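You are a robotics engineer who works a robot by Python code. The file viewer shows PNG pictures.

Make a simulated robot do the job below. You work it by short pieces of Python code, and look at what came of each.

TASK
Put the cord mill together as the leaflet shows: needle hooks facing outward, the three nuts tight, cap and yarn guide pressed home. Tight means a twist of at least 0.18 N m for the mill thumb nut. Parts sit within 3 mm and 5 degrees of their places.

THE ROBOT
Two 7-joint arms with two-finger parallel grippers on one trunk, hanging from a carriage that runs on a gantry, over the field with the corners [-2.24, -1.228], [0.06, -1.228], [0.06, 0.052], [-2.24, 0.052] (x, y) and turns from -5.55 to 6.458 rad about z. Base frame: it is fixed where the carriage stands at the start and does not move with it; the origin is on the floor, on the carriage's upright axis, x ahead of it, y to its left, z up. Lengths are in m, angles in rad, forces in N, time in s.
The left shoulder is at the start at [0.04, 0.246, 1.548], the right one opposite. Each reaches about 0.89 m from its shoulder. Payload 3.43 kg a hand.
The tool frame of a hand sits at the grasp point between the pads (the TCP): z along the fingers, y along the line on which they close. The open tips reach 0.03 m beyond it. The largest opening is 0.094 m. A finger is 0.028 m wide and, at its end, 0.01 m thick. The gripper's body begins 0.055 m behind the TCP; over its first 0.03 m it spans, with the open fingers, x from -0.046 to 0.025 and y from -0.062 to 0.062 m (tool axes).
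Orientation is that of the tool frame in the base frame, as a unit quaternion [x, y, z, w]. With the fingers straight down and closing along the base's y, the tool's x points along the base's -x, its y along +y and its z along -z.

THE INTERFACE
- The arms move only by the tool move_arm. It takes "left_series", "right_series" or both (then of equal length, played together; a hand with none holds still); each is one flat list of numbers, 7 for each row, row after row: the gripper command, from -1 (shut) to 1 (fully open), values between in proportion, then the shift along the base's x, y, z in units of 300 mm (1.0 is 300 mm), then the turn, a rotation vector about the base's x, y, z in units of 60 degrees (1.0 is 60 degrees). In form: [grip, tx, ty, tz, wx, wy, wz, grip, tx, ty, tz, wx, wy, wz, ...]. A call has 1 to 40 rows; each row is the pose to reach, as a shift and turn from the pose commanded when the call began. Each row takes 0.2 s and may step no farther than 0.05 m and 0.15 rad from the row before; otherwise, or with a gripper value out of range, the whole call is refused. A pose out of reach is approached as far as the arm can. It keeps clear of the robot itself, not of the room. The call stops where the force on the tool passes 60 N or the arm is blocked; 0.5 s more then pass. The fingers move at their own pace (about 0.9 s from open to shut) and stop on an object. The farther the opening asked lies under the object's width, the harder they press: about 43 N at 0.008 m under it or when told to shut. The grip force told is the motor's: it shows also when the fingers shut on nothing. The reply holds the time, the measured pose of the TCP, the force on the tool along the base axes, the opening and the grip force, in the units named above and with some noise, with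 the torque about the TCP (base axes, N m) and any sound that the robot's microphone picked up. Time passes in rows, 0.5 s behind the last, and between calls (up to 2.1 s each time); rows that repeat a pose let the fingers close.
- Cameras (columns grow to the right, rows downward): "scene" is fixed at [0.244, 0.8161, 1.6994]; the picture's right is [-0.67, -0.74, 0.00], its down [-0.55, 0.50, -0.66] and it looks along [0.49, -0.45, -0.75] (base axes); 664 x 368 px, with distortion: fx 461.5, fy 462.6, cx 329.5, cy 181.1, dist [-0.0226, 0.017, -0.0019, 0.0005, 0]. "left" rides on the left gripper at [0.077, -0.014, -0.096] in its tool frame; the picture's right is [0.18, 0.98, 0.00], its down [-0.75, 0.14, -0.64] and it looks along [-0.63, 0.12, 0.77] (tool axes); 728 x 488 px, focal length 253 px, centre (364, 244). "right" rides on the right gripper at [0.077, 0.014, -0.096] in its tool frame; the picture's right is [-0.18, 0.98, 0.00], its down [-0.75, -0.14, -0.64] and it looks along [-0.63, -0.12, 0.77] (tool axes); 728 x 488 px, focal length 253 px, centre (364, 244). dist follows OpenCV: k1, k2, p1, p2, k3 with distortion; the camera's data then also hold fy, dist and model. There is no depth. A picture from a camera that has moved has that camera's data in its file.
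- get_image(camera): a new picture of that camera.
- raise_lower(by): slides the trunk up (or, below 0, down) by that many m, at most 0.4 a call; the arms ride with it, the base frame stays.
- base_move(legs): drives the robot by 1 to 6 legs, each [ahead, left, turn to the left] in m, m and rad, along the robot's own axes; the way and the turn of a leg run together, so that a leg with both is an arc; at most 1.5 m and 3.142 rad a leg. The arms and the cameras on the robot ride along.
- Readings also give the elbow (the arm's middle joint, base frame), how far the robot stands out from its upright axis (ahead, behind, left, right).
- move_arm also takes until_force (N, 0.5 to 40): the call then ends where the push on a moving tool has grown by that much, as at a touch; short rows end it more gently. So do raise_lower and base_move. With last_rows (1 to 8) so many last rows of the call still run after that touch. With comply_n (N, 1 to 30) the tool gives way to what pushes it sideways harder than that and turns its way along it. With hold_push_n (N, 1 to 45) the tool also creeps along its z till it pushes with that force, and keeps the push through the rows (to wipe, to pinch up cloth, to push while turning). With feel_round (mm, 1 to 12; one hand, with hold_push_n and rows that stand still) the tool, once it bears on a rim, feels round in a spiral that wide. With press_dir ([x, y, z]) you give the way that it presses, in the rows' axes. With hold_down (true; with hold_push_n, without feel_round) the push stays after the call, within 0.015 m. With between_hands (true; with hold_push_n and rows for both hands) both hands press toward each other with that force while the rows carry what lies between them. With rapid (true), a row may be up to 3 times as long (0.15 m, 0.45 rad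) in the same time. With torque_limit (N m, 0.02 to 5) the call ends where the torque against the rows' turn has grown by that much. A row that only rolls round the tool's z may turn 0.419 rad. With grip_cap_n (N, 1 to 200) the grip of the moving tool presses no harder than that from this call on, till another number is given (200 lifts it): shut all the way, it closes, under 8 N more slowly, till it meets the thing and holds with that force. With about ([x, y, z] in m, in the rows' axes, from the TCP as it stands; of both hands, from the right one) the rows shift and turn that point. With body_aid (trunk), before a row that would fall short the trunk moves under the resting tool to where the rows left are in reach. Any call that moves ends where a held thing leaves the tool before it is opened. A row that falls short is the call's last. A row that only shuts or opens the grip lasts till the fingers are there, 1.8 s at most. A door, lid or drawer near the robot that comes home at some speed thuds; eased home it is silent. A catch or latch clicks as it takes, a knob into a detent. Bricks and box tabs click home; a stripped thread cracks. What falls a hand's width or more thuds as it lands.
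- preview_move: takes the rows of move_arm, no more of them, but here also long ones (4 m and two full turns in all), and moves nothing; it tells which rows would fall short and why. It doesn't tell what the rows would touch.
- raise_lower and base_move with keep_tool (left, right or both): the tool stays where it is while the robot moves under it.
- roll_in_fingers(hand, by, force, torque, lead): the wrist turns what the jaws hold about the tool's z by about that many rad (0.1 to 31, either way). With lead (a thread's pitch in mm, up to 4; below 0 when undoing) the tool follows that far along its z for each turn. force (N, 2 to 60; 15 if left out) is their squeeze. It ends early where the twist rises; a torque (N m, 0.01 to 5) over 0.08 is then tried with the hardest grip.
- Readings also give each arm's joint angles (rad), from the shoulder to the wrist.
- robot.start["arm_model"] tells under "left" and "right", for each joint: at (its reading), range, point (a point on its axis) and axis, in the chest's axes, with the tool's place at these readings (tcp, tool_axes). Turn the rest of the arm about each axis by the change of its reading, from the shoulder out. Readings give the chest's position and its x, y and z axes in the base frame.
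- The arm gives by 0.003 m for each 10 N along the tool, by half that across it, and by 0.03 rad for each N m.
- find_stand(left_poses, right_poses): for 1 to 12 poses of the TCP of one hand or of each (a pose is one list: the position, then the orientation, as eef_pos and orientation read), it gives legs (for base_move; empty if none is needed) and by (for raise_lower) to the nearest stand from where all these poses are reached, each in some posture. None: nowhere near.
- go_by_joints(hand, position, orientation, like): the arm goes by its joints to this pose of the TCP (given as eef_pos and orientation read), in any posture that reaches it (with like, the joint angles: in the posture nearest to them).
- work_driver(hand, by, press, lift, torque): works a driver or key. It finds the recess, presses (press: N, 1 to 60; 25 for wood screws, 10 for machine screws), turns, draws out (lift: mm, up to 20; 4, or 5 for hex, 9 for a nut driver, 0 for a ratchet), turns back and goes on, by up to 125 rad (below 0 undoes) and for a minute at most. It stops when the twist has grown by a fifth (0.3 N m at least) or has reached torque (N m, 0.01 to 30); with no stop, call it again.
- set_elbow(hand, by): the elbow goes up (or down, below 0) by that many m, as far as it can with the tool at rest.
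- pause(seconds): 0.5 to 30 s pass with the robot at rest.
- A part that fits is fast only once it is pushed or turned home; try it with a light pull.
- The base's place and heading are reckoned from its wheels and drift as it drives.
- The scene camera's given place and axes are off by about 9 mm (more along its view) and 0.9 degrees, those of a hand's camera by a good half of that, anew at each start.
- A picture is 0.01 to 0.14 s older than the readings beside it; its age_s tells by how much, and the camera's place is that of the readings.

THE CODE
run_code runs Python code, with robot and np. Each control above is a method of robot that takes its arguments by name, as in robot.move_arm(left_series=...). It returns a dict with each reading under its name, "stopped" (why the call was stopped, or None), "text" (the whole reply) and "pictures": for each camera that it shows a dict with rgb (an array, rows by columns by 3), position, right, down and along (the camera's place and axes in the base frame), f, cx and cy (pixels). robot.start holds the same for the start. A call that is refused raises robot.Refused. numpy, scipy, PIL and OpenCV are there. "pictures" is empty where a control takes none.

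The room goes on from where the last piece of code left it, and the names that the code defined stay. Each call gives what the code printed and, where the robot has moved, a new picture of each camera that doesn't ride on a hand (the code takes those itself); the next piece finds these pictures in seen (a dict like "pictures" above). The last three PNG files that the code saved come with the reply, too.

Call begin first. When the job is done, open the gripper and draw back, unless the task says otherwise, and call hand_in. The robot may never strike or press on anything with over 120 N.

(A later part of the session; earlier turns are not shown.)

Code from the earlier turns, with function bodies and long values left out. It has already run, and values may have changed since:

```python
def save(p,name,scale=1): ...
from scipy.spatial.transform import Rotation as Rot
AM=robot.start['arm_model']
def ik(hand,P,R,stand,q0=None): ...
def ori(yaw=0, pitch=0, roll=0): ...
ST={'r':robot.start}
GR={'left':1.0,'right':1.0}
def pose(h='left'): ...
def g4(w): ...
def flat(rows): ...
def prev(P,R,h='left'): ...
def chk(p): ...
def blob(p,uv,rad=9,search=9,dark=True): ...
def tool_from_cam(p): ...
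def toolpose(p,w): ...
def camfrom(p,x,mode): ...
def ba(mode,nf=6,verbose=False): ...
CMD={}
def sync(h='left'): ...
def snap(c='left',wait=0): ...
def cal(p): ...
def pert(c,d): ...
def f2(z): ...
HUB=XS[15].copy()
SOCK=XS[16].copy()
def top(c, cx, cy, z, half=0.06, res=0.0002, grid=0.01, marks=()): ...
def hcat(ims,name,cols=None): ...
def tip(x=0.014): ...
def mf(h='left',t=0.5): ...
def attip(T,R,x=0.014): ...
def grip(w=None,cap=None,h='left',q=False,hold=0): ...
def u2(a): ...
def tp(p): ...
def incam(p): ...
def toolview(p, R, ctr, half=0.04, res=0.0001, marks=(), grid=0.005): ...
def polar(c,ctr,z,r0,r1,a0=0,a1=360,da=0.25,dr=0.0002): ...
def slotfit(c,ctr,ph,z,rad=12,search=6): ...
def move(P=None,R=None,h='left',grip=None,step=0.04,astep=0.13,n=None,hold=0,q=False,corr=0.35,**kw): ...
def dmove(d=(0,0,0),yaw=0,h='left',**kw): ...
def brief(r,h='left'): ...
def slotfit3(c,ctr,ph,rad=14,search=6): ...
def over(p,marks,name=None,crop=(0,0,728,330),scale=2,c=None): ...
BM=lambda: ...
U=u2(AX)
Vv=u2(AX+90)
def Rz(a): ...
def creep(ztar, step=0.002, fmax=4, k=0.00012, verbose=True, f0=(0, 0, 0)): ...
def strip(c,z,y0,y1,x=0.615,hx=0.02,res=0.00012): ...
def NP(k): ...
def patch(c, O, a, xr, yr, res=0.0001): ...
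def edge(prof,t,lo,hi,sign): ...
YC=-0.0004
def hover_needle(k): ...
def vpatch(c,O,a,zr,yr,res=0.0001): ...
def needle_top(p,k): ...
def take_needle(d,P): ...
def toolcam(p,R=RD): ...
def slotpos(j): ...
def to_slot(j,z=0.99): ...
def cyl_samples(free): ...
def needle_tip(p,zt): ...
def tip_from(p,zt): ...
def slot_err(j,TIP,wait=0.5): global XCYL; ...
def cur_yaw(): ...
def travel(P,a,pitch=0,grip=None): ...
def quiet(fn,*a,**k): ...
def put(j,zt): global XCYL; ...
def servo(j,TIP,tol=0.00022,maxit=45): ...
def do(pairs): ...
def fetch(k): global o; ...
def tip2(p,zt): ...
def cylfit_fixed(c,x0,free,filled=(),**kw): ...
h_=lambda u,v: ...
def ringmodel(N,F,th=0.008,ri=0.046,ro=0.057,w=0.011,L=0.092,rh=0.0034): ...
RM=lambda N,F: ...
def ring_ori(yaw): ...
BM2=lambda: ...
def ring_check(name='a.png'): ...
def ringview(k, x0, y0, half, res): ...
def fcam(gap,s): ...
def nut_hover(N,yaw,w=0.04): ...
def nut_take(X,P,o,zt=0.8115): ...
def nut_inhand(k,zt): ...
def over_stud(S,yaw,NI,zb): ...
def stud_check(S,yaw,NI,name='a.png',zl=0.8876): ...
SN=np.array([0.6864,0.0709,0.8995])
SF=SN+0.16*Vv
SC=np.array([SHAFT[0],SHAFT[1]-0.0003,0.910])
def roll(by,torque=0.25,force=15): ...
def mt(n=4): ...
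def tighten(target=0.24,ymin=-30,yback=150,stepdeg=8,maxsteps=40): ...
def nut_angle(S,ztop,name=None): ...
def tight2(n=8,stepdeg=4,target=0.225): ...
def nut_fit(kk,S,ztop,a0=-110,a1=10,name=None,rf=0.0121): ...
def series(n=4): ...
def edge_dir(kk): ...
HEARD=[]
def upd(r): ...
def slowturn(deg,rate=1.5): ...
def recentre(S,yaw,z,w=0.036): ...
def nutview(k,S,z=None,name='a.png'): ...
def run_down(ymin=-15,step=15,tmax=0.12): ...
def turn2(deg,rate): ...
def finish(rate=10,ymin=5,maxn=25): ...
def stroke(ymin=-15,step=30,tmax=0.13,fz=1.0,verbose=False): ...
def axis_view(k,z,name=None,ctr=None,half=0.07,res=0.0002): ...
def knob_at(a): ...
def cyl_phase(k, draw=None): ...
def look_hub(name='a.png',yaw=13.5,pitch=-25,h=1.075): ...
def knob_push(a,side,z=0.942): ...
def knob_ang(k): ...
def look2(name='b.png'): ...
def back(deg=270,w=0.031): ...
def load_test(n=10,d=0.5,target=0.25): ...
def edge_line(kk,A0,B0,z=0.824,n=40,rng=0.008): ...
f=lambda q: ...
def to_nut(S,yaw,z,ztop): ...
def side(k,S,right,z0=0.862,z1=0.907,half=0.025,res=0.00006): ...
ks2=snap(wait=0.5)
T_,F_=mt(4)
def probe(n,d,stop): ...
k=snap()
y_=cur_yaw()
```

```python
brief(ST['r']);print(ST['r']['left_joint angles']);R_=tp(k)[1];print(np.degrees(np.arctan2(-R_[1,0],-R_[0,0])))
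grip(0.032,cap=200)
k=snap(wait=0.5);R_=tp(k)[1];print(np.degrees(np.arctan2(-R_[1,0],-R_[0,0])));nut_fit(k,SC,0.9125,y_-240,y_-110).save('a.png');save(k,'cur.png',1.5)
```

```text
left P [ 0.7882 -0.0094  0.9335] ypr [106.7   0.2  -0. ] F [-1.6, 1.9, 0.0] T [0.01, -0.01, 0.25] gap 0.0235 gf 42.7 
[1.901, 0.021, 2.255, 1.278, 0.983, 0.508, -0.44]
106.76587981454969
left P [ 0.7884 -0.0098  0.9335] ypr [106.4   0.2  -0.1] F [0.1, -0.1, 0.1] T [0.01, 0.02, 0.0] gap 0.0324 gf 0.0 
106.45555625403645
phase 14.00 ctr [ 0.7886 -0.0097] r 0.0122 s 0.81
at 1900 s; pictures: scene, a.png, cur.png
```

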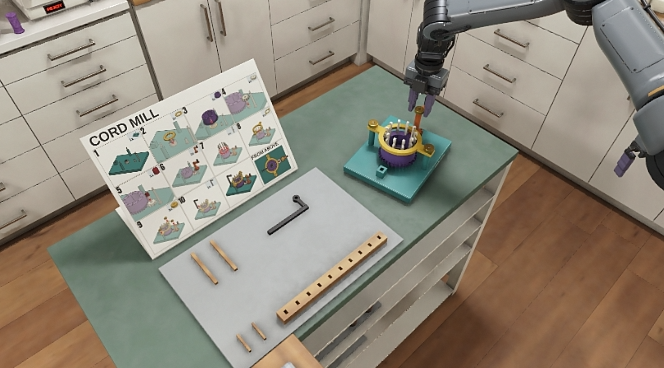

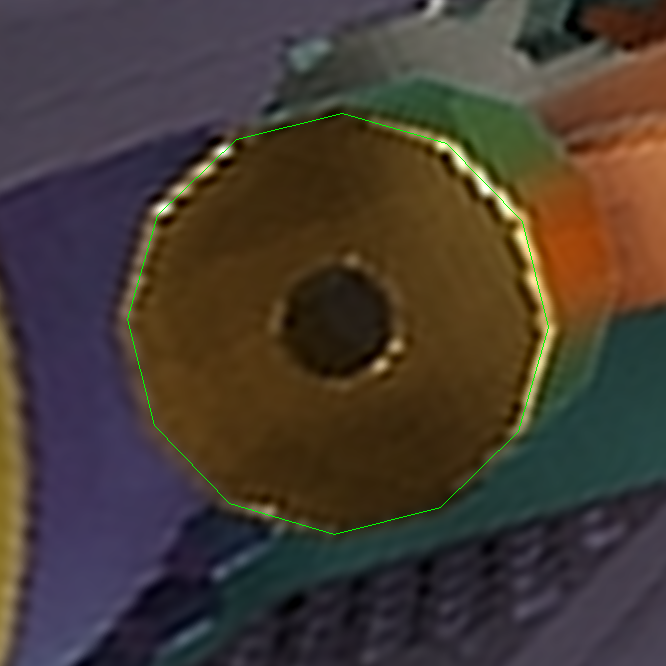

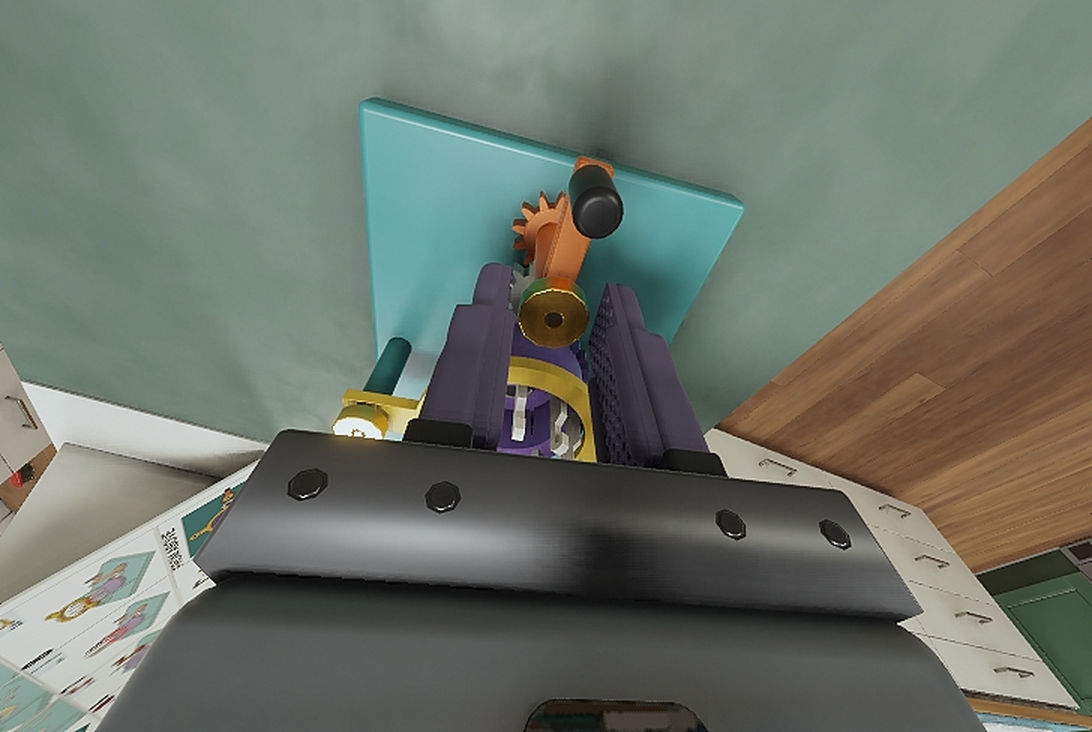

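```python
dmove([0,0,0.001],yaw=104-cur_yaw(),q=True);grip(None,cap=200);T_,F_=mt(4);print(T_,F_)
if np.linalg.norm(F_)>1.8: dmove(F_*np.array([0.00012,0.00012,0.0002]),q=True,n=1)
probe(6,1.0,0.33)
k=snap();y_=cur_yaw();nut_fit(k,SC,0.9125,y_-240,y_-125)
print('forward')
probe(12,-1.0,0.262)
k=snap();y_=cur_yaw();nut_fit(k,SC,0.9125,y_-240,y_-125).save('a.png')
```

```text
left P [ 0.7881 -0.0103  0.9358] ypr [103.8   0.1  -0.1] F [0.1, 0.0, 0.7] T [-0.01, 0.03, 0.03] gap 0.024 gf 42.8 
[-0.01   0.03   0.015] [-0.485 -0.28   0.215]
105.0 0.03 0.0 settled 0.026 0.0237 [0.08, -0.2, -0.01]
106.0 0.02 0.06 settled 0.072 0.0236 [-0.07, -0.34, 0.01]
107.0 0.09 0.15 settled 0.202 0.0235 [2.99, -1.49, 0.17]
108.0 0.09 0.16 settled 0.242 0.0234 [1.68, 0.34, -0.31]
109.0 -0.01 0.04 settled 0.084 0.023 [1.33, -0.02, -3.27]
110.0 -0.06 -0.06 settled -0.008 0.0229 [2.45, 0.42, -3.04]
phase 14.25 ctr [ 0.7879 -0.0099] r 0.0122 s 0.59
forward
109.0 0.51 0.49 settled 0.432 0.0229 [1.12, -0.26, -0.72]
phase 14.00 ctr [ 0.7878 -0.0099] r 0.0122 s 0.63
at 1931 s; pictures: scene, a.png
```

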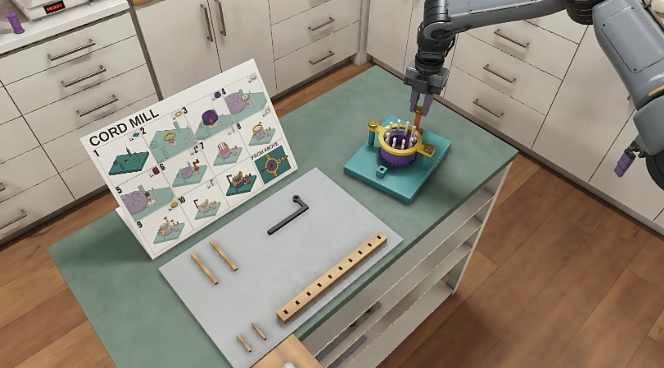

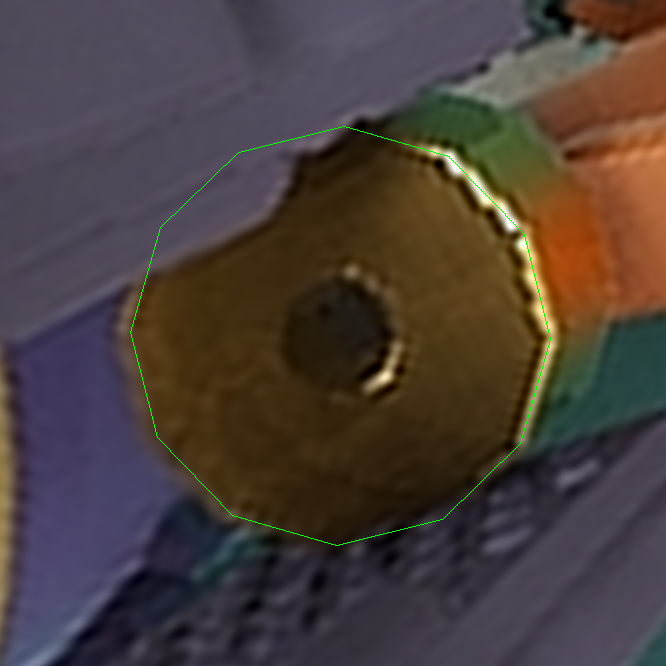

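```python
grip(0.032,cap=200,q=True)
k=snap(wait=0.5);nut_fit(k,SC,0.9125,y_-240,y_-110)
k,e=to_nut(SN,91,0.9212,0.8995)
```

```text
phase 13.25 ctr [ 0.7874 -0.0094] r 0.0122 s 0.61
off [ 0.4 -0. ] 0.9215
phase 1.25 ctr [0.6872 0.0713] r 0.0122 s 0.39
at 1939 s; pictures: scene, a.png
```

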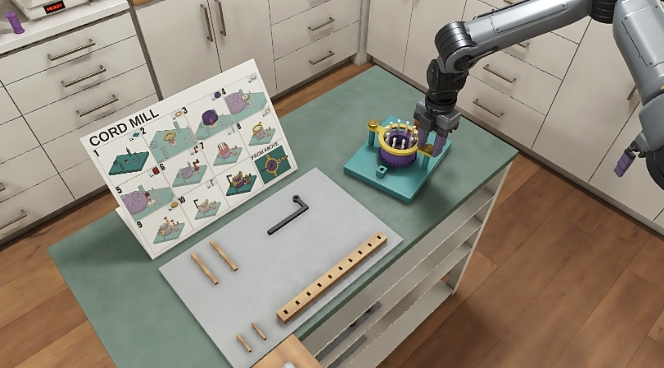

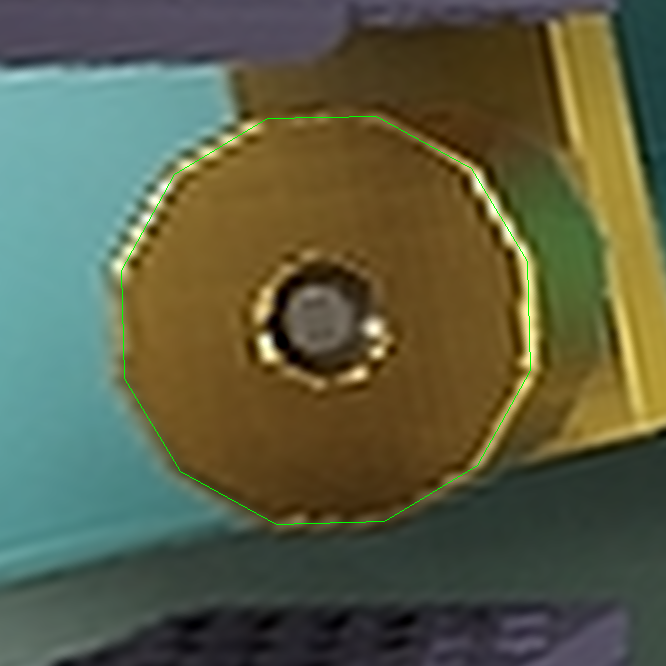

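```python
grip(None,cap=200);T_,F_=mt(4);print(T_,F_)
if np.linalg.norm(F_)>1.8: dmove(F_*np.array([0.00012,0.00012,0.0002]),q=True,n=1)
probe(8,-0.3,0.30)
grip(0.036,cap=200,q=True);k=snap(wait=0.5);nut_fit(k,SN,0.8995,-145,-20)
k,e=to_nut(SF,109,0.9212,0.8995)
dmove([-e[0]*0.6,-e[1]*0.6,0],q=True)
grip(None,cap=200);T_,F_=mt(4);print(T_,F_)
if np.linalg.norm(F_)>1.8: dmove(F_*np.array([0.00012,0.00012,0.0002]),q=True,n=1)
probe(14,-0.5,0.30)
k=snap();y_=cur_yaw();nut_fit(k,SF,0.8995,y_-240,y_-125).save('b.png')
```

```text
left P [0.6863 0.0711 0.9217] ypr [91.   0.2 -0. ] F [1.1, 0.4, 0.6] T [0.01, -0.02, 0.04] gap 0.0239 gf 43.5 
[0.015  0.0025 0.0775] [1.5475 0.0025 0.405 ]
90.7 0.12 0.17 settled 0.138 0.0238 [1.9, -0.01, 0.27]
90.4 0.26 0.2 settled 0.124 0.0238 [-0.17, -0.27, 0.2]
90.1 0.26 0.23 settled 0.258 0.0238 [-0.04, -0.36, 0.56]
89.8 0.51 0.51 settled 0.446 0.0239 [0.12, -0.22, 0.55]
phase 1.25 ctr [0.6859 0.0713] r 0.0121 s 0.41
off [ 1.1 -0.5] 0.9214
phase 18.25 ctr [0.8418 0.1083] r 0.0122 s 0.47
left P [0.8428 0.1082 0.9199] ypr [109.    0.2   0.3] F [-0.4, 1.9, 0.7] T [-0.09, 0.04, 0.03] gap 0.0247 gf 43.5 
[-0.0075  0.0275  0.005 ] [-0.34   -0.2875  0.4375]
108.5 0.16 0.14 settled 0.122 0.0247 [0.03, 0.32, 0.12]
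108.0 0.27 0.19 settled 0.112 0.0247 [0.56, -0.43, 0.64]
107.5 0.3 0.19 settled 0.118 0.0247 [0.12, 0.11, 0.46]
107.0 0.26 0.19 settled 0.132 0.0247 [0.34, 0.03, 0.03]
106.5 0.19 0.14 settled 0.158 0.0247 [2.64, 1.52, -0.27]
106.0 0.25 0.16 settled 0.060 0.0247 [2.83, 1.69, -0.22]
105.5 0.22 0.14 settled 0.080 0.0247 [2.62, -1.47, 0.22]
105.0 0.24 0.11 settled 0.048 0.0247 [3.14, -1.16, 0.15]
104.5 0.07 0.11 settled 0.050 0.0247 [1.48, 0.13, 0.46]
104.0 0.19 0.17 settled 0.094 0.0246 [-2.67, -1.96, 0.89]
103.5 0.22 0.18 settled 0.124 0.0246 [-2.86, -1.44, 0.9]
103.0 0.19 0.13 settled 0.064 0.0246 [2.19, -1.05, -0.11]
102.5 0.13 0.11 settled 0.072 0.0246 [-0.18, -0.07, 0.25]
102.0 0.21 0.11 settled 0.100 0.0246 [-0.15, 0.0, 0.1]
phase 16.75 ctr [0.8427 0.1077] r 0.0121 s 0.47
at 2023 s; pictures: scene, a.png, b.png
```

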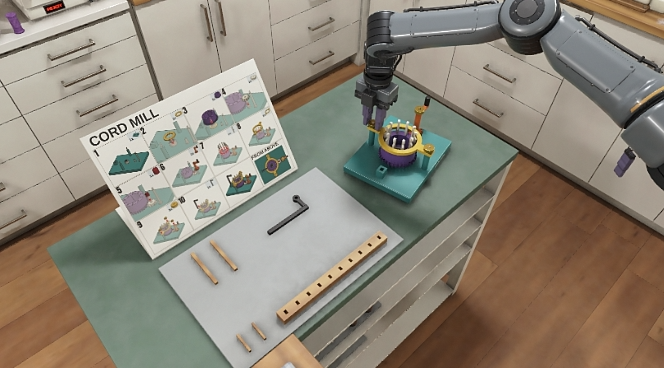

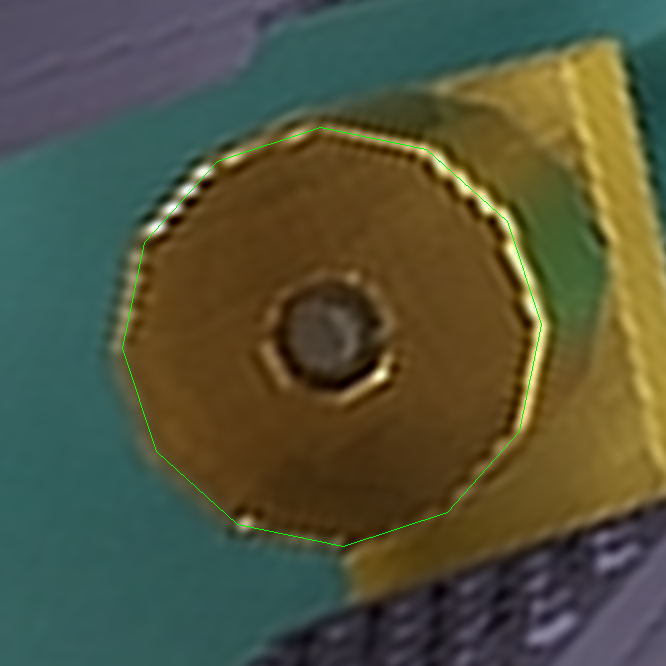

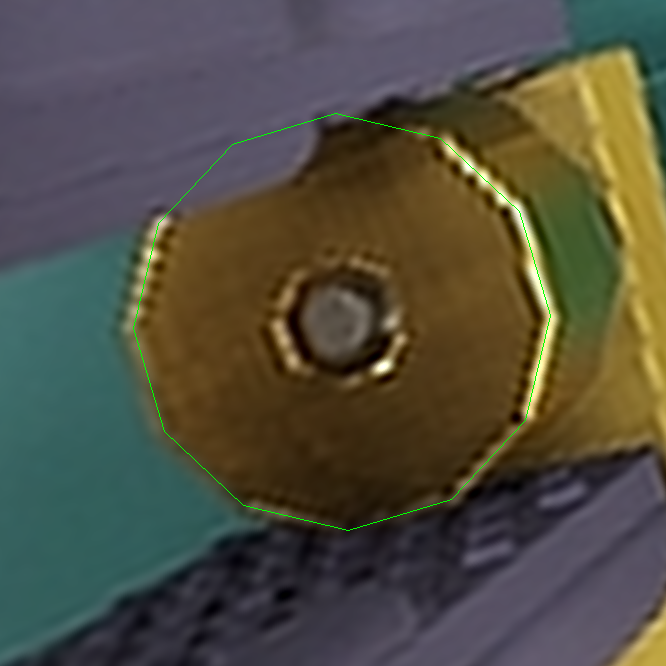

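```python
grip(0.036,cap=200,q=True);dmove(yaw=81-cur_yaw(),q=True);dmove(yaw=84-cur_yaw(),q=True)
k=snap(wait=0.5);nut_fit(k,SF,0.8995,-150,-30);P_,R_=tp(k);e=(P_+R_@np.array([0,YC,0.022]))-SF;print(e)
dmove([-e[0]*0.6,-e[1]*0.6,0.921-P_[2]],q=True)
grip(None,cap=200);T_,F_=mt(4);print(T_,F_)
if np.linalg.norm(F_)>1.8: dmove(F_*np.array([0.00012,0.00012,0.0002]),q=True,n=1)
probe(14,-0.4,0.30)
k=snap();y_=cur_yaw();nut_fit(k,SF,0.8995,y_-240,y_-125).save('b.png')
```

```text
phase 18.00 ctr [0.842  0.1085] r 0.0121 s 0.34
[-0.0003  0.0009 -0.    ]
left P [0.8416 0.1083 0.9205] ypr [83.8  0.2 -0.1] F [2.0, 0.2, -0.4] T [0.05, 0.03, 0.07] gap 0.0233 gf 42.9 
[ 0.035  -0.0225  0.07  ] [1.5475 0.095  0.1325]
83.6 0.08 0.07 settled 0.080 0.0233 [1.59, -0.29, 0.4]
83.2 0.27 0.21 settled 0.236 0.0233 [1.92, 1.88, 0.22]
82.8 0.42 0.44 settled 0.348 0.0233 [-0.12, -0.05, 0.61]
phase 17.25 ctr [0.8415 0.1083] r 0.0121 s 0.33
at 2041 s; pictures: scene, b.png
```

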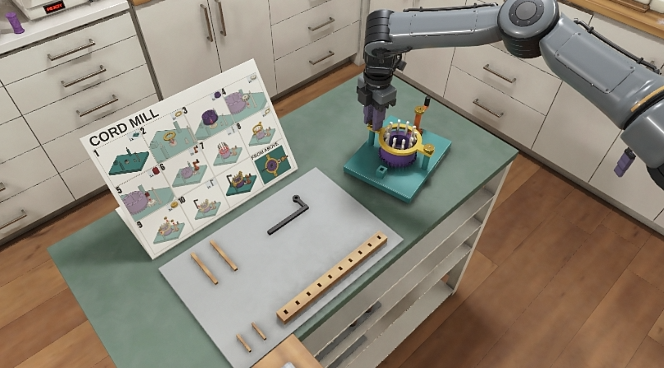

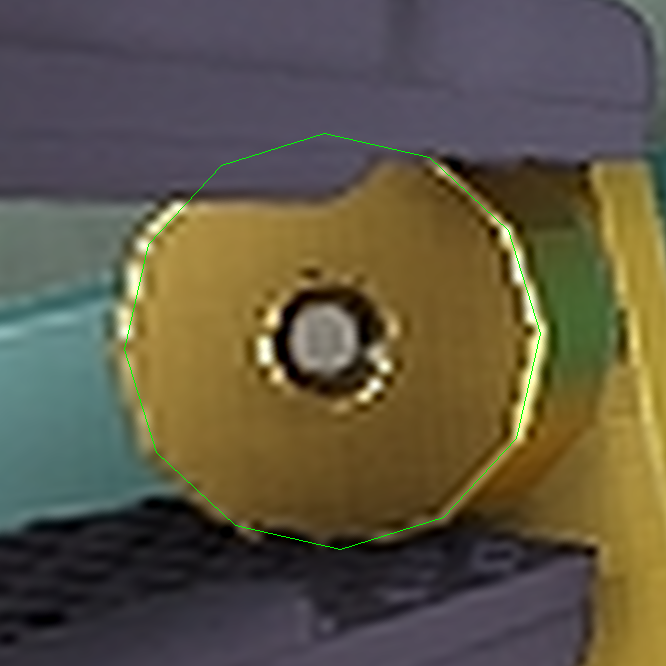

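```python
grip(0.036,cap=200,q=True);k=snap(wait=0.5);nut_fit(k,SF,0.8995,-150,-30)
dmove([0,0,0.07],step=0.01,q=True);sync()
print(prev([0.76,0.40,0.95],ori(60,0)))
travel([0.76,0.30,0.99],60,grip=1.0)
r=move([0.77,0.44,0.92],ori(60,0));print(r['left_joint angles'])
g1=snap(wait=0.5);save(g1,'cur.png',1.5)
top(cal(g1),0.79,0.42,0.8162,half=0.08,res=0.0002).save('a.png')
```

```text
phase 17.00 ctr [0.8416 0.1092] r 0.0121 s 0.34
every row is in reach
None
left P [0.7704 0.4379 0.9197] ypr [60. -0.  0.] F [0.4, 0.0, 0.0] T [-0.02, -0.01, 0.02] gap 0.0937 gf 0.0 
[1.817, 1.031, 2.194, 0.635, 1.107, 0.728, -1.724]
at 2048 s; pictures: scene, cur.png, a.png
```

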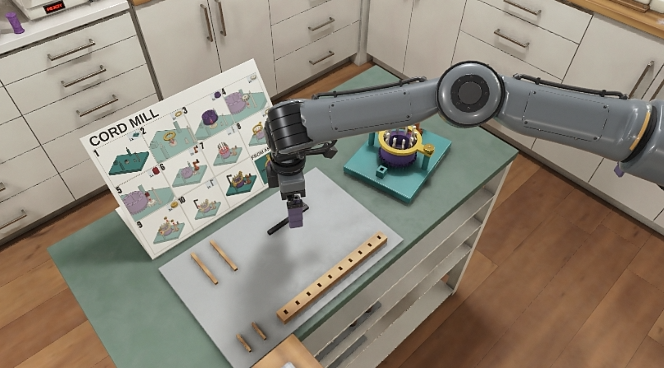

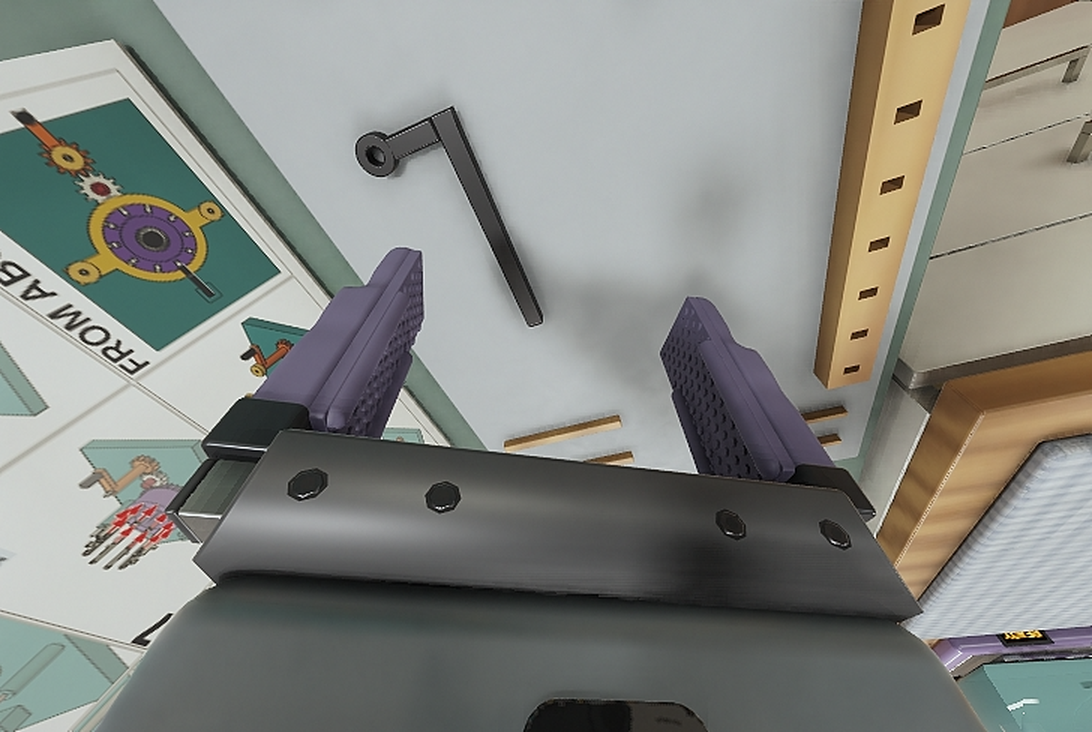

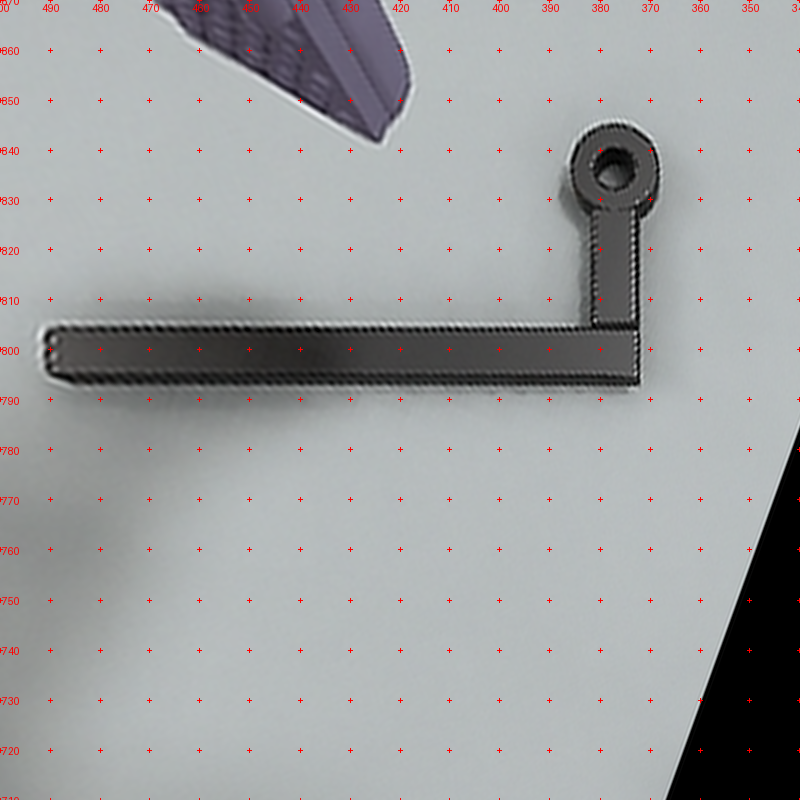

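```python
RG=np.array(AM['left']['range'])
def gori(a,d,p):
    a=np.array(a,float);d=np.array(d,float);n=np.cross(d,a);s,c=np.sin(np.radians(p)),np.cos(np.radians(p))
    f=s*d+c*n;x=c*d-s*n;return np.c_[x,np.cross(f,x),f]
ez=np.array([0,0,1.])
def best_ik(P,R,stand,seeds):
    out=[]
    for q0 in seeds:
        q,ep,er,el=ik('left',P,R,stand,q0);m=np.min(np.r_[q-RG[:,0],RG[:,1]-q])
        out.append((ep+0.1*er>0.002,-m,q,ep,er,el))
    out.sort(key=lambda t:(t[0],t[1]));return out[0]
qa=np.array([1.9,0.4,2.2,1.0,0.9,0.6,-0.6])
for stand in [(0.0587,-0.0831,-0.604,1.22),(0.06,0.05,-0.6,1.22),(0.06,0.05,-0.9,1.22),(0.06,0.05,-1.2,1.22),(0.06,0.05,-0.9,1.3)]:
    print('stand',stand)
    for p_ in (45,55):
        for nm,G_,R_ in [('pick',[0.80,0.42,0.813],gori([1,0,0],[0,1,0],p_)),('direct',[SOCK[0],SOCK[1],0.91],gori(U,-ez,p_)),('quarter',[SOCK[0],SOCK[1],0.91],gori(Vv,-ez,p_))]:
            b=best_ik(np.array(G_)-0.022*R_[:,2],R_,stand,[qa,qa+[0,0,0,0,-0.9,0,0]])
            print('  ',p_,nm,'FAIL' if b[0] else 'ok','margin %.2f'%-b[1],b[2].round(2),'%.3f %.3f'%(b[3],b[4]),b[5].round(2))
```

```text
stand (0.0587, -0.0831, -0.604, 1.22)
   45 pick ok margin 0.03 [ 1.54  0.57  2.54  0.97 -0.2   0.6   1.5 ] 0.000 0.000 [0.57 0.1  1.19]
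   45 direct FAIL margin 0.03 [1.89 0.68 2.54 0.93 1.25 1.24 1.06] 0.033 0.262 [0.56 0.14 1.27]
   45 quarter ok margin 0.14 [2.71 1.14 2.42 1.49 0.52 0.72 1.54] 0.000 0.000 [0.47 0.32 1.32]
   55 pick ok margin 0.03 [ 1.42  0.5   2.54  0.9  -0.35  0.64  1.52] 0.000 0.000 [0.56 0.08 1.15]
   55 direct FAIL margin 0.03 [1.87 0.69 2.54 0.88 1.26 1.21 1.08] 0.017 0.131 [0.56 0.15 1.27]
   55 quarter ok margin 0.10 [2.65 1.   2.46 1.55 0.39 0.66 1.54] 0.000 0.000 [0.48 0.28 1.35]
stand (0.06, 0.05, -0.6, 1.22)
   45 pick ok margin 0.03 [ 1.6   0.3   2.54  1.12 -0.21  0.67  1.67] 0.000 0.000 [0.56 0.15 1.2 ]
   45 direct FAIL margin 0.03 [1.82 0.46 2.54 0.92 1.44 1.01 1.37] 0.032 0.276 [0.57 0.2  1.27]
   45 quarter ok margin 0.03 [2.19 0.68 2.54 1.6  1.   0.27 1.92] 0.000 0.000 [0.54 0.29 1.35]
   55 pick ok margin 0.03 [ 1.49  0.25  2.54  1.03 -0.38  0.75  1.65] 0.000 0.000 [0.55 0.13 1.17]
   55 direct FAIL margin 0.03 [1.8  0.46 2.54 0.86 1.44 1.01 1.39] 0.016 0.138 [0.57 0.2  1.26]
   55 quarter ok margin 0.03 [2.25 0.57 2.54 1.65 0.83 0.32 1.95] 0.000 0.000 [0.53 0.27 1.37]
stand (0.06, 0.05, -0.9, 1.22)
   45 pick ok margin 0.03 [ 1.72  0.69  2.54  1.31 -0.3   0.47  1.56] 0.000 0.000 [0.61 0.12 1.23]
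   45 direct FAIL margin 0.03 [2.16 0.91 2.54 1.15 0.88 1.37 0.87] 0.017 0.111 [0.61 0.21 1.31]
   45 quarter ok margin 0.03 [2.94 1.03 1.94 1.76 0.72 0.44 1.62] 0.000 0.000 [0.54 0.33 1.36]
   55 pick ok margin 0.03 [ 1.55  0.59  2.54  1.26 -0.36  0.54  1.65] 0.000 0.000 [0.61 0.09 1.19]
   55 direct ok margin 0.03 [2.18 0.87 2.54 1.19 0.69 1.32 0.71] 0.000 0.000 [0.6  0.2  1.32]
   55 quarter ok margin 0.03 [2.94 0.94 2.04 1.82 0.47 0.43 1.6 ] 0.000 0.000 [0.54 0.31 1.39]
stand (0.06, 0.05, -1.2, 1.22)
   45 pick ok margin 0.32 [-0.6   0.55  1.13  1.36 -0.07 -1.69 -1.39] 0.000 0.000 [0.44 0.31 0.99]
   45 direct ok margin 0.31 [ 2.65  1.2   2.2   1.15 -0.41  1.53 -0.28] 0.000 0.000 [0.63 0.16 1.3 ]
   45 quarter FAIL margin 0.03 [ 0.66  0.27  1.9   1.94  0.   -1.98 -1.98] 0.041 0.344 [ 0.48 -0.03  0.96]
   55 pick ok margin 0.03 [ 1.57  1.02  2.54  1.31 -0.37  0.4   1.58] 0.000 0.000 [0.64 0.06 1.19]
   55 direct ok margin 0.28 [2.69 1.07 1.92 1.33 0.47 1.28 0.4 ] 0.000 0.000 [0.62 0.15 1.34]
   55 quarter FAIL margin 0.03 [ 0.54  0.22  1.79  1.97  0.   -1.98 -1.9 ] 0.036 0.299 [ 0.46 -0.01  0.94]
stand (0.06, 0.05, -0.9, 1.3)
   45 pick ok margin 0.03 [ 1.36  0.63  2.54  1.1  -0.03  0.53  1.86] 0.000 0.000 [0.6  0.11 1.22]
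   45 direct FAIL margin 0.03 [1.65 0.85 2.54 0.87 1.44 0.99 1.26] 0.022 0.179 [0.62 0.17 1.29]
   45 quarter ok margin 0.19 [2.78 1.23 2.09 1.63 0.69 0.39 1.54] 0.000 0.000 [0.56 0.34 1.38]
   55 pick ok margin 0.03 [ 1.24  0.56  2.54  1.01 -0.13  0.64  1.91] 0.000 0.000 [0.59 0.09 1.18]
   55 direct FAIL margin 0.03 [1.63 0.85 2.54 0.82 1.44 0.96 1.28] 0.006 0.046 [0.62 0.17 1.29]
   55 quarter ok margin 0.13 [2.83 1.15 2.15 1.71 0.4  0.36 1.51] 0.000 0.000 [0.56 0.33 1.4 ]
at 2048 s; pictures: none, as the robot has not moved
```

```python
r=move([0.74,0.40,0.90],ori(10,0));
g2=snap(wait=0.5);save(g2,'cur.png',1.5)
hcat([top(cal(g1),0.81,0.43,0.8172,half=0.07,res=0.0002),top(cal(g2),0.81,0.43,0.8172,half=0.07,res=0.0002)],'a.png')
print(cal(g1)['position'],cal(g2)['position'])
```

```text
left P [0.7395 0.4002 0.8994] ypr [ 9.8 -0.   0. ] F [-0.5, 0.0, -0.4] T [0.05, 0.03, 0.01] gap 0.0937 gf 0.1 
[0.7478 0.3657 1.0135] [0.6693 0.3713 0.9927]
at 2050 s; pictures: scene, cur.png, a.png
```

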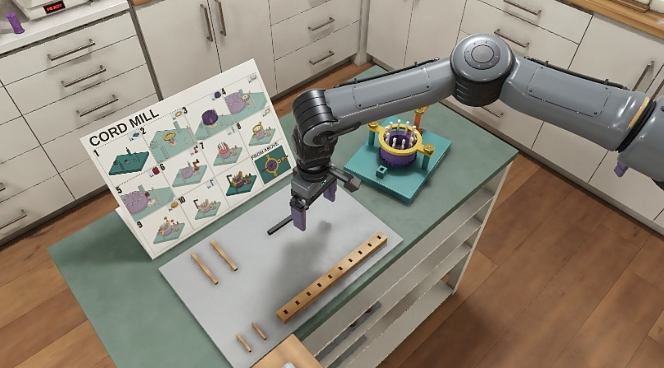

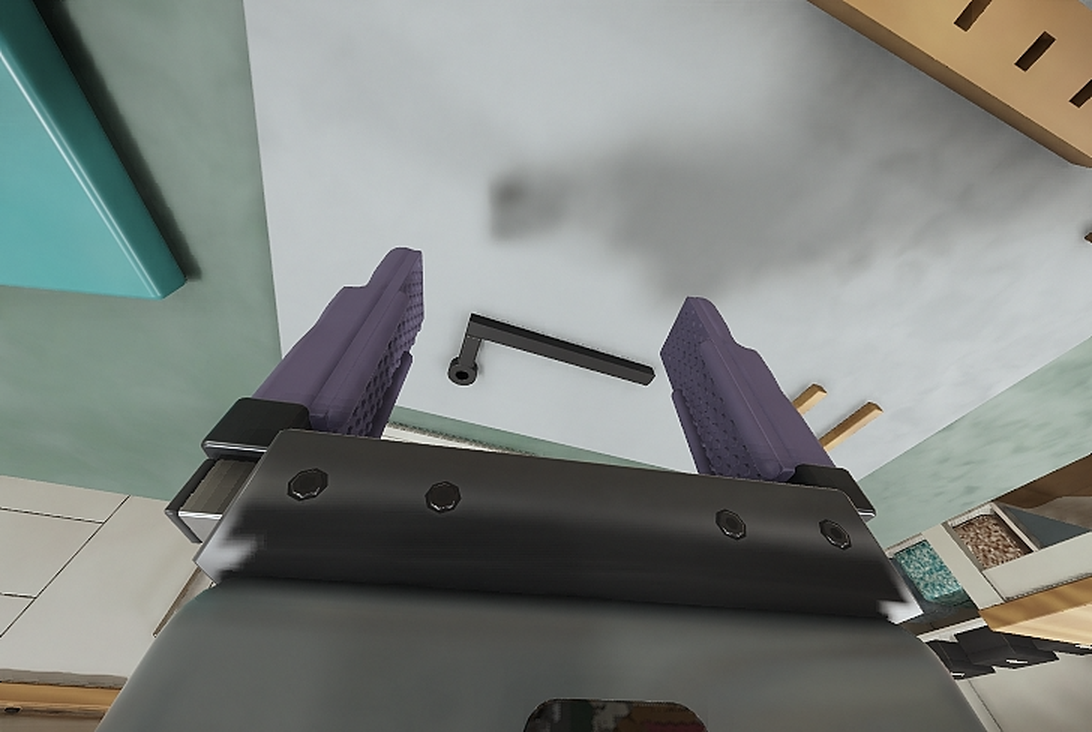

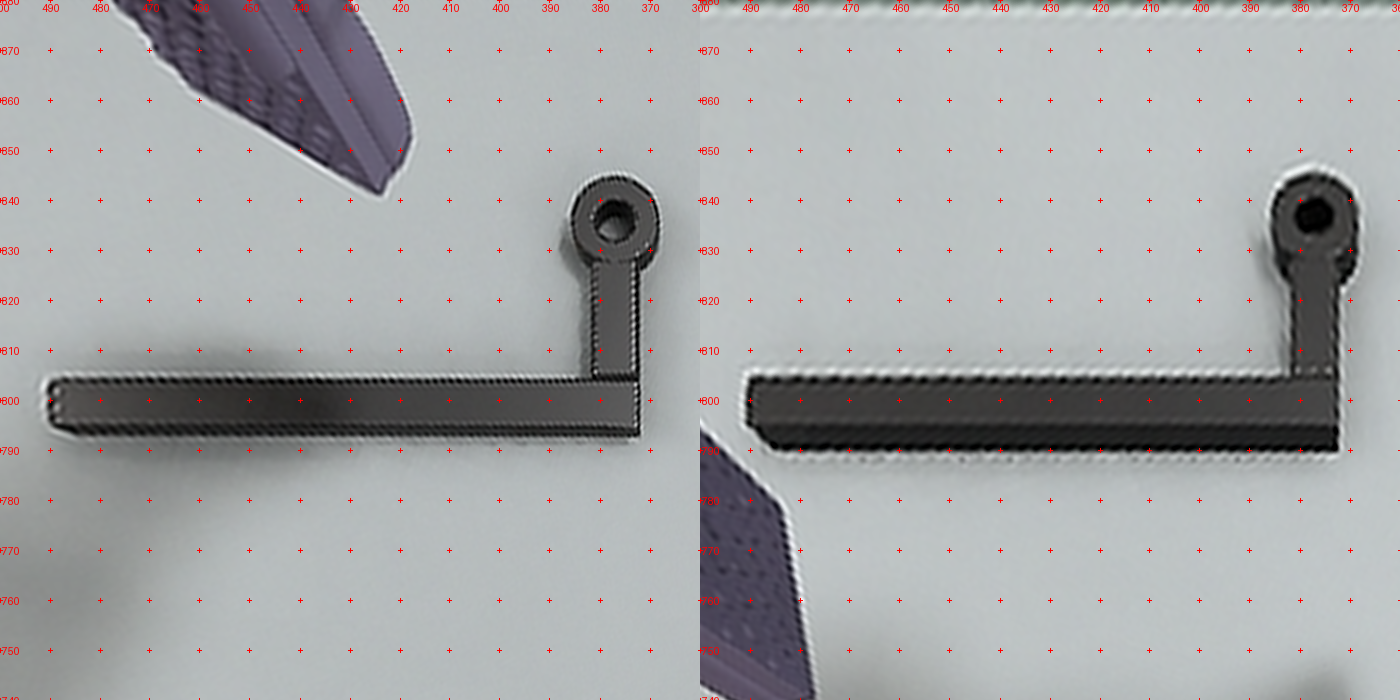

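```python
move([0.72,0.33,1.0],ori(90,0),q=True)
r=upd(robot.base_move(legs=[[-0.076,0.103,0],[0,0,-0.546]],keep_tool='left'));sync();brief(r);print(r['robot x, y, heading'],r['left_joint angles'],r['chest position'],r['right_eef_pos'])
def prevseq(poses):
    P0,R0=pose();rows=[];Pa,Ra=P0,R0
    for P,R in poses:
        d=np.array(P)-Pa;w=Rot.from_matrix(R@Ra.T).as_rotvec();n=max(1,int(np.ceil(max(np.linalg.norm(d)/0.1,np.linalg.norm(w)/0.3))))
        for i in range(1,n+1):
            Pi=Pa+d*i/n;Ri=Rot.from_rotvec(w*i/n).as_matrix()@Ra
            rows.append([GR['left'],*((Pi-P0)/0.3),*(Rot.from_matrix(Ri@R0.T).as_rotvec()/(np.pi/3))])
        Pa,Ra=np.array(P),R;print(len(rows),end=' ')
    print(robot.preview_move(left_series=flat(rows))['text'])
for p_ in (45,50,55):
    Rp=gori([1,0,0],[0,1,0],p_);Ri=gori(U,-ez,p_);Gp=np.array([0.80,0.426,0.816])-0.024*Rp[:,2];Gi=np.array([SOCK[0],SOCK[1],0.893])-0.024*Ri[:,2]
    Rv=gori([1,0,0],[0,1,0],0)
    prevseq([([0.78,0.38,0.98],ori(180,0)),([0.78,0.38,0.98],Rv),(Gp+[0,0,0.08],Rp),(Gp,Rp)])
```

```text
left P [0.7175 0.3314 1.002 ] ypr [89.8 -0.   0. ] F [-0.3, -0.7, -0.1] T [0.0, 0.0, 0.01] gap 0.0937 gf 0.1 
[0.0561, 0.0449, -1.152] [2.262, 0.827, 1.382, 1.733, 1.147, 0.382, -1.538] [0.0572, 0.0451, 1.2225] [0.0967, -0.3838, 0.7764]
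6 12 15 16 left hand would fall short: row 12, 13, 14, 15, 16 (row 12: joint 5, 7 at its end (1 is at the shoulder); short by 0.002 m and 1.326 rad; another posture of the arm reaches the last pose; with body_aid the robot looks for a place from which the rows are in reach)
6 12 15 16 left hand would fall short: row 12, 13, 14, 15, 16 (row 12: joint 5, 7 at its end (1 is at the shoulder); short by 0.002 m and 1.326 rad; another posture of the arm reaches the last pose; with body_aid the robot looks for a place from which the rows are in reach)
6 12 16 17 left hand would fall short: row 12, 13, 14, 15, 16, 17 (row 12: joint 5, 7 at its end (1 is at the shoulder); short by 0.002 m and 1.326 rad; another posture of the arm reaches the last pose; with body_aid the robot looks for a place from which the rows are in reach)
at 2060 s; pictures: scene
```

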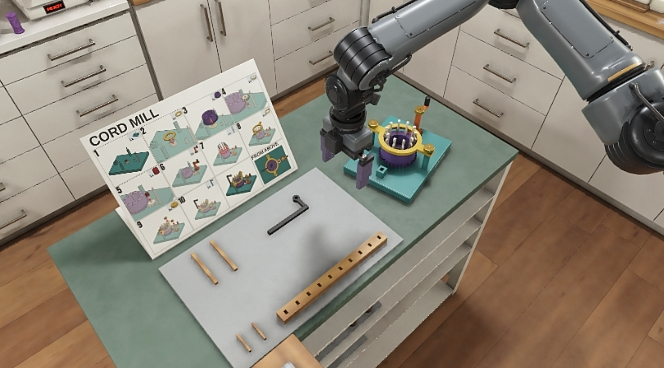

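```python
r=move([0.76,0.36,0.99],ori(180,0));r=move([0.77,0.38,0.98],ori(255,0));print(r['left_joint angles'],r['left_elbow'])
for p_ in (45,50,55):
    Rp=gori([1,0,0],[0,1,0],p_);Ri=gori(U,-ez,p_);Gp=np.array([0.80,0.426,0.816])-0.024*Rp[:,2];Gi=np.array([SOCK[0],SOCK[1],0.893])-0.024*Ri[:,2]
    print(p_);prevseq([(Gp+[0,0,0.08],Rp),(Gp,Rp),(Gp+[0,0,0.12],Rp),([0.77,0.33,1.0],gori([1,0,0],[0,1,0],0)),([0.76,0.26,1.0],gori(u2(-35),-ez,p_)),(Gi+[0,0,0.06],Ri),(Gi,Ri)])
```

```text
left P [0.7614 0.3593 0.9885] ypr [-179.8    0.1   -0. ] F [0.9, 0.1, 0.0] T [-0.01, 0.01, -0.01] gap 0.0937 gf 0.1 
left P [0.7708 0.3811 0.9782] ypr [-105.1    0.1   -0.1] F [0.0, -0.3, -0.6] T [0.02, -0.01, -0.02] gap 0.0937 gf 0.1 
[2.663, 0.977, 1.346, 1.454, 0.84, 0.602, 1.29] [0.599, 0.1673, 1.3671]
45
3 4 6 9 13 16 17 left hand would fall short: row 12, 13, 14, 15, 16, 17 (row 12: joint 1, 5 at its end (1 is at the shoulder); short by 0.006 m and 0.105 rad; another posture of the arm reaches the last pose; with body_aid the robot looks for a place from which the rows are in reach)
50
4 5 7 10 14 17 18 left hand would fall short: row 14, 15, 16 (row 14: joint 1, 5 at its end (1 is at the shoulder); short by 0.015 m and 0.227 rad; another posture of the arm reaches the last pose; with body_aid the robot looks for a place from which the rows are in reach)
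55
4 5 7 11 14 17 18 left hand would fall short: row 14, 15 (row 14: joint 1, 5 at its end (1 is at the shoulder); short by 0.007 m and 0.087 rad; another posture of the arm reaches the last pose; with body_aid the robot looks for a place from which the rows are in reach)
at 2066 s; pictures: scene
```

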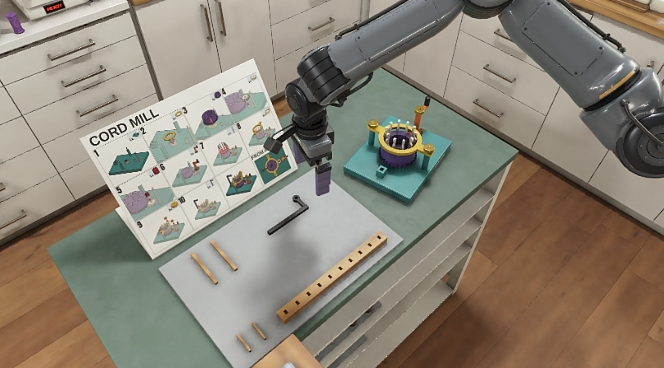

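```python
PG=53
Rp=gori([1,0,0],[0,1,0],PG);Ri=gori(U,-ez,PG)
CORN=np.array([-0.014,YC,0.03])   # low corner of the fingertips in tool axes
def tcp_for(C,R): return np.array(C)-R@CORN
r=move(tcp_for([0.80,0.426,0.90],Rp),Rp,grip=g4(0.035),astep=0.1)
r=move(tcp_for([0.80,0.426,0.845],Rp),Rp,step=0.01,until_force=4);print(r['left_joint angles'],r['left_elbow'])
g3=snap(wait=0.5);save(g3,'cur.png',1.5);P_,R_=tp(g3);print(P_+R_@CORN,cal(g3)['position'])
top(cal(g3),0.81,0.43,0.8162,half=0.07,res=0.00017).save('a.png')
```

```text
left P [0.8    0.411  0.9285] ypr [-90.3 -53.   -0.4] F [0.4, 0.6, -0.3] T [0.01, 0.01, 0.02] gap 0.035 gf 0.0 
left P [0.8005 0.4108 0.8748] ypr [-90.5 -52.9  -0.4] F [0.8, 0.2, -0.9] T [0.02, -0.02, -0.03] gap 0.035 gf 0.0 
[1.665, 0.88, 2.278, 1.4, -0.133, 0.426, 1.66] [0.6306, 0.0406, 1.2228]
[0.8008 0.4258 0.8454] [0.7852 0.3811 0.9901]
at 2072 s; pictures: scene, cur.png, a.png
```

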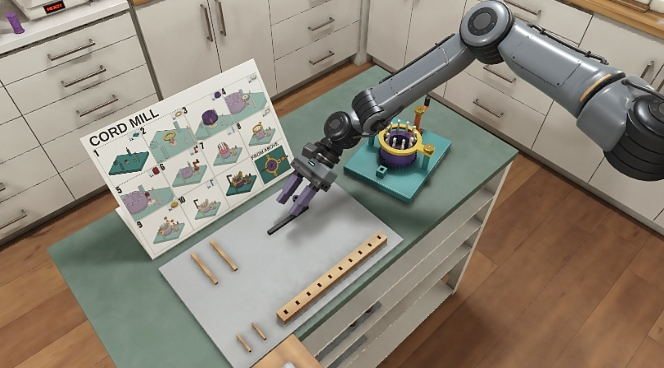

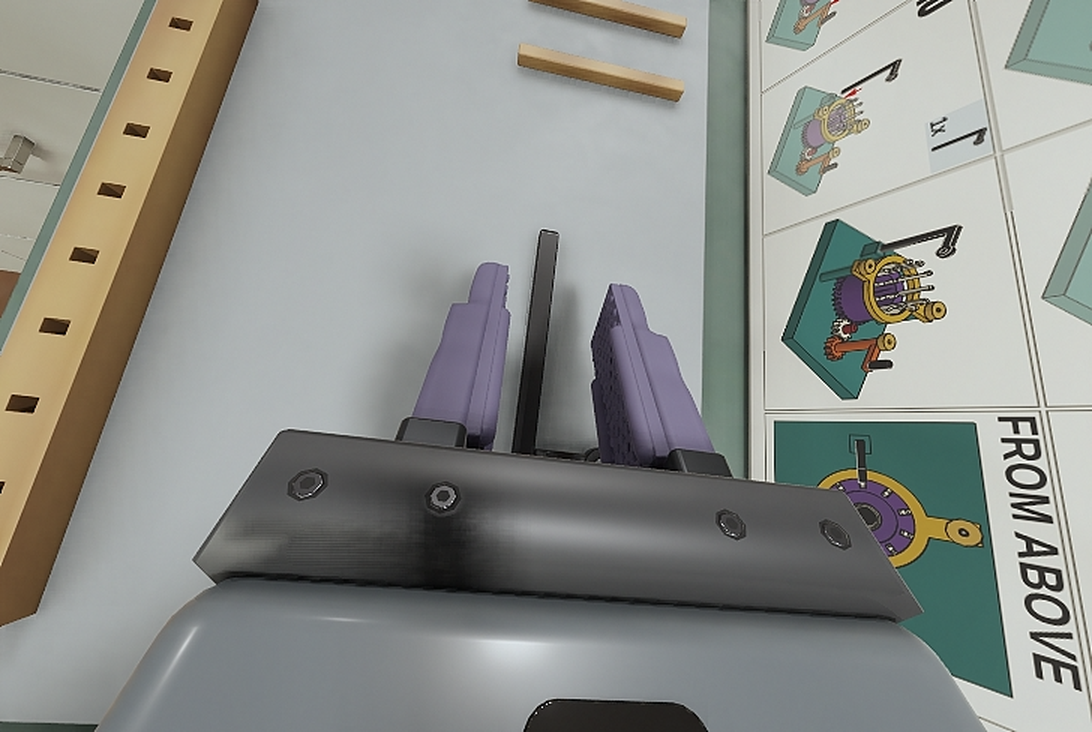

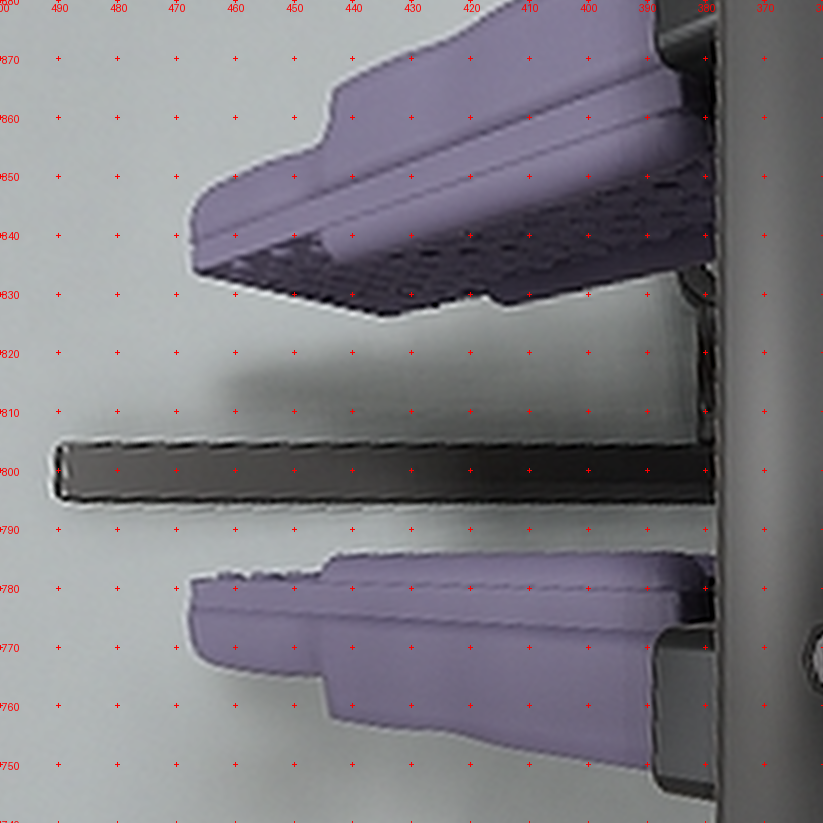

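```python
dmove([-0.0007,0,0.815-0.8454],step=0.005,until_force=3,q=True,grip=g4(0.024))
ok,F=creep(CMD['left'][0][2]-0.009,step=0.001,fmax=1.5)
k=snap();P_,R_=tp(k);print(P_+R_@CORN)
top(cal(k),0.80,0.44,0.8162,half=0.06,res=0.00015).save('a.png')
```

```text
z 0.8440 [ 0.  -0.4  0.2] [0.02, -0.02, -0.01] 
  z 0.8429 [-0.2 -0.3  0. ] [0.0, -0.02, -0.02] 
  z 0.8406 [ 0.3 -0.3 -0. ] [0.03, 0.01, -0.03] 
  z 0.8402 [-0.5  0.3  0.1] [-0.01, 0.0, 0.01] 
  z 0.8384 [-0.2 -0.1  0.2] [-0.05, -0.03, 0.0] 
  z 0.8372 [-0.2  0.   0.1] [0.0, -0.02, 0.01] 
  z 0.8373 [ 0.3 -0.2  0.1] [-0.02, 0.0, -0.01] 
  z 0.8356 [-0.5 -0.2  2. ] [0.03, 0.02, 0.01] 
[0.7999 0.425  0.8079]
at 2079 s; pictures: scene, a.png
```

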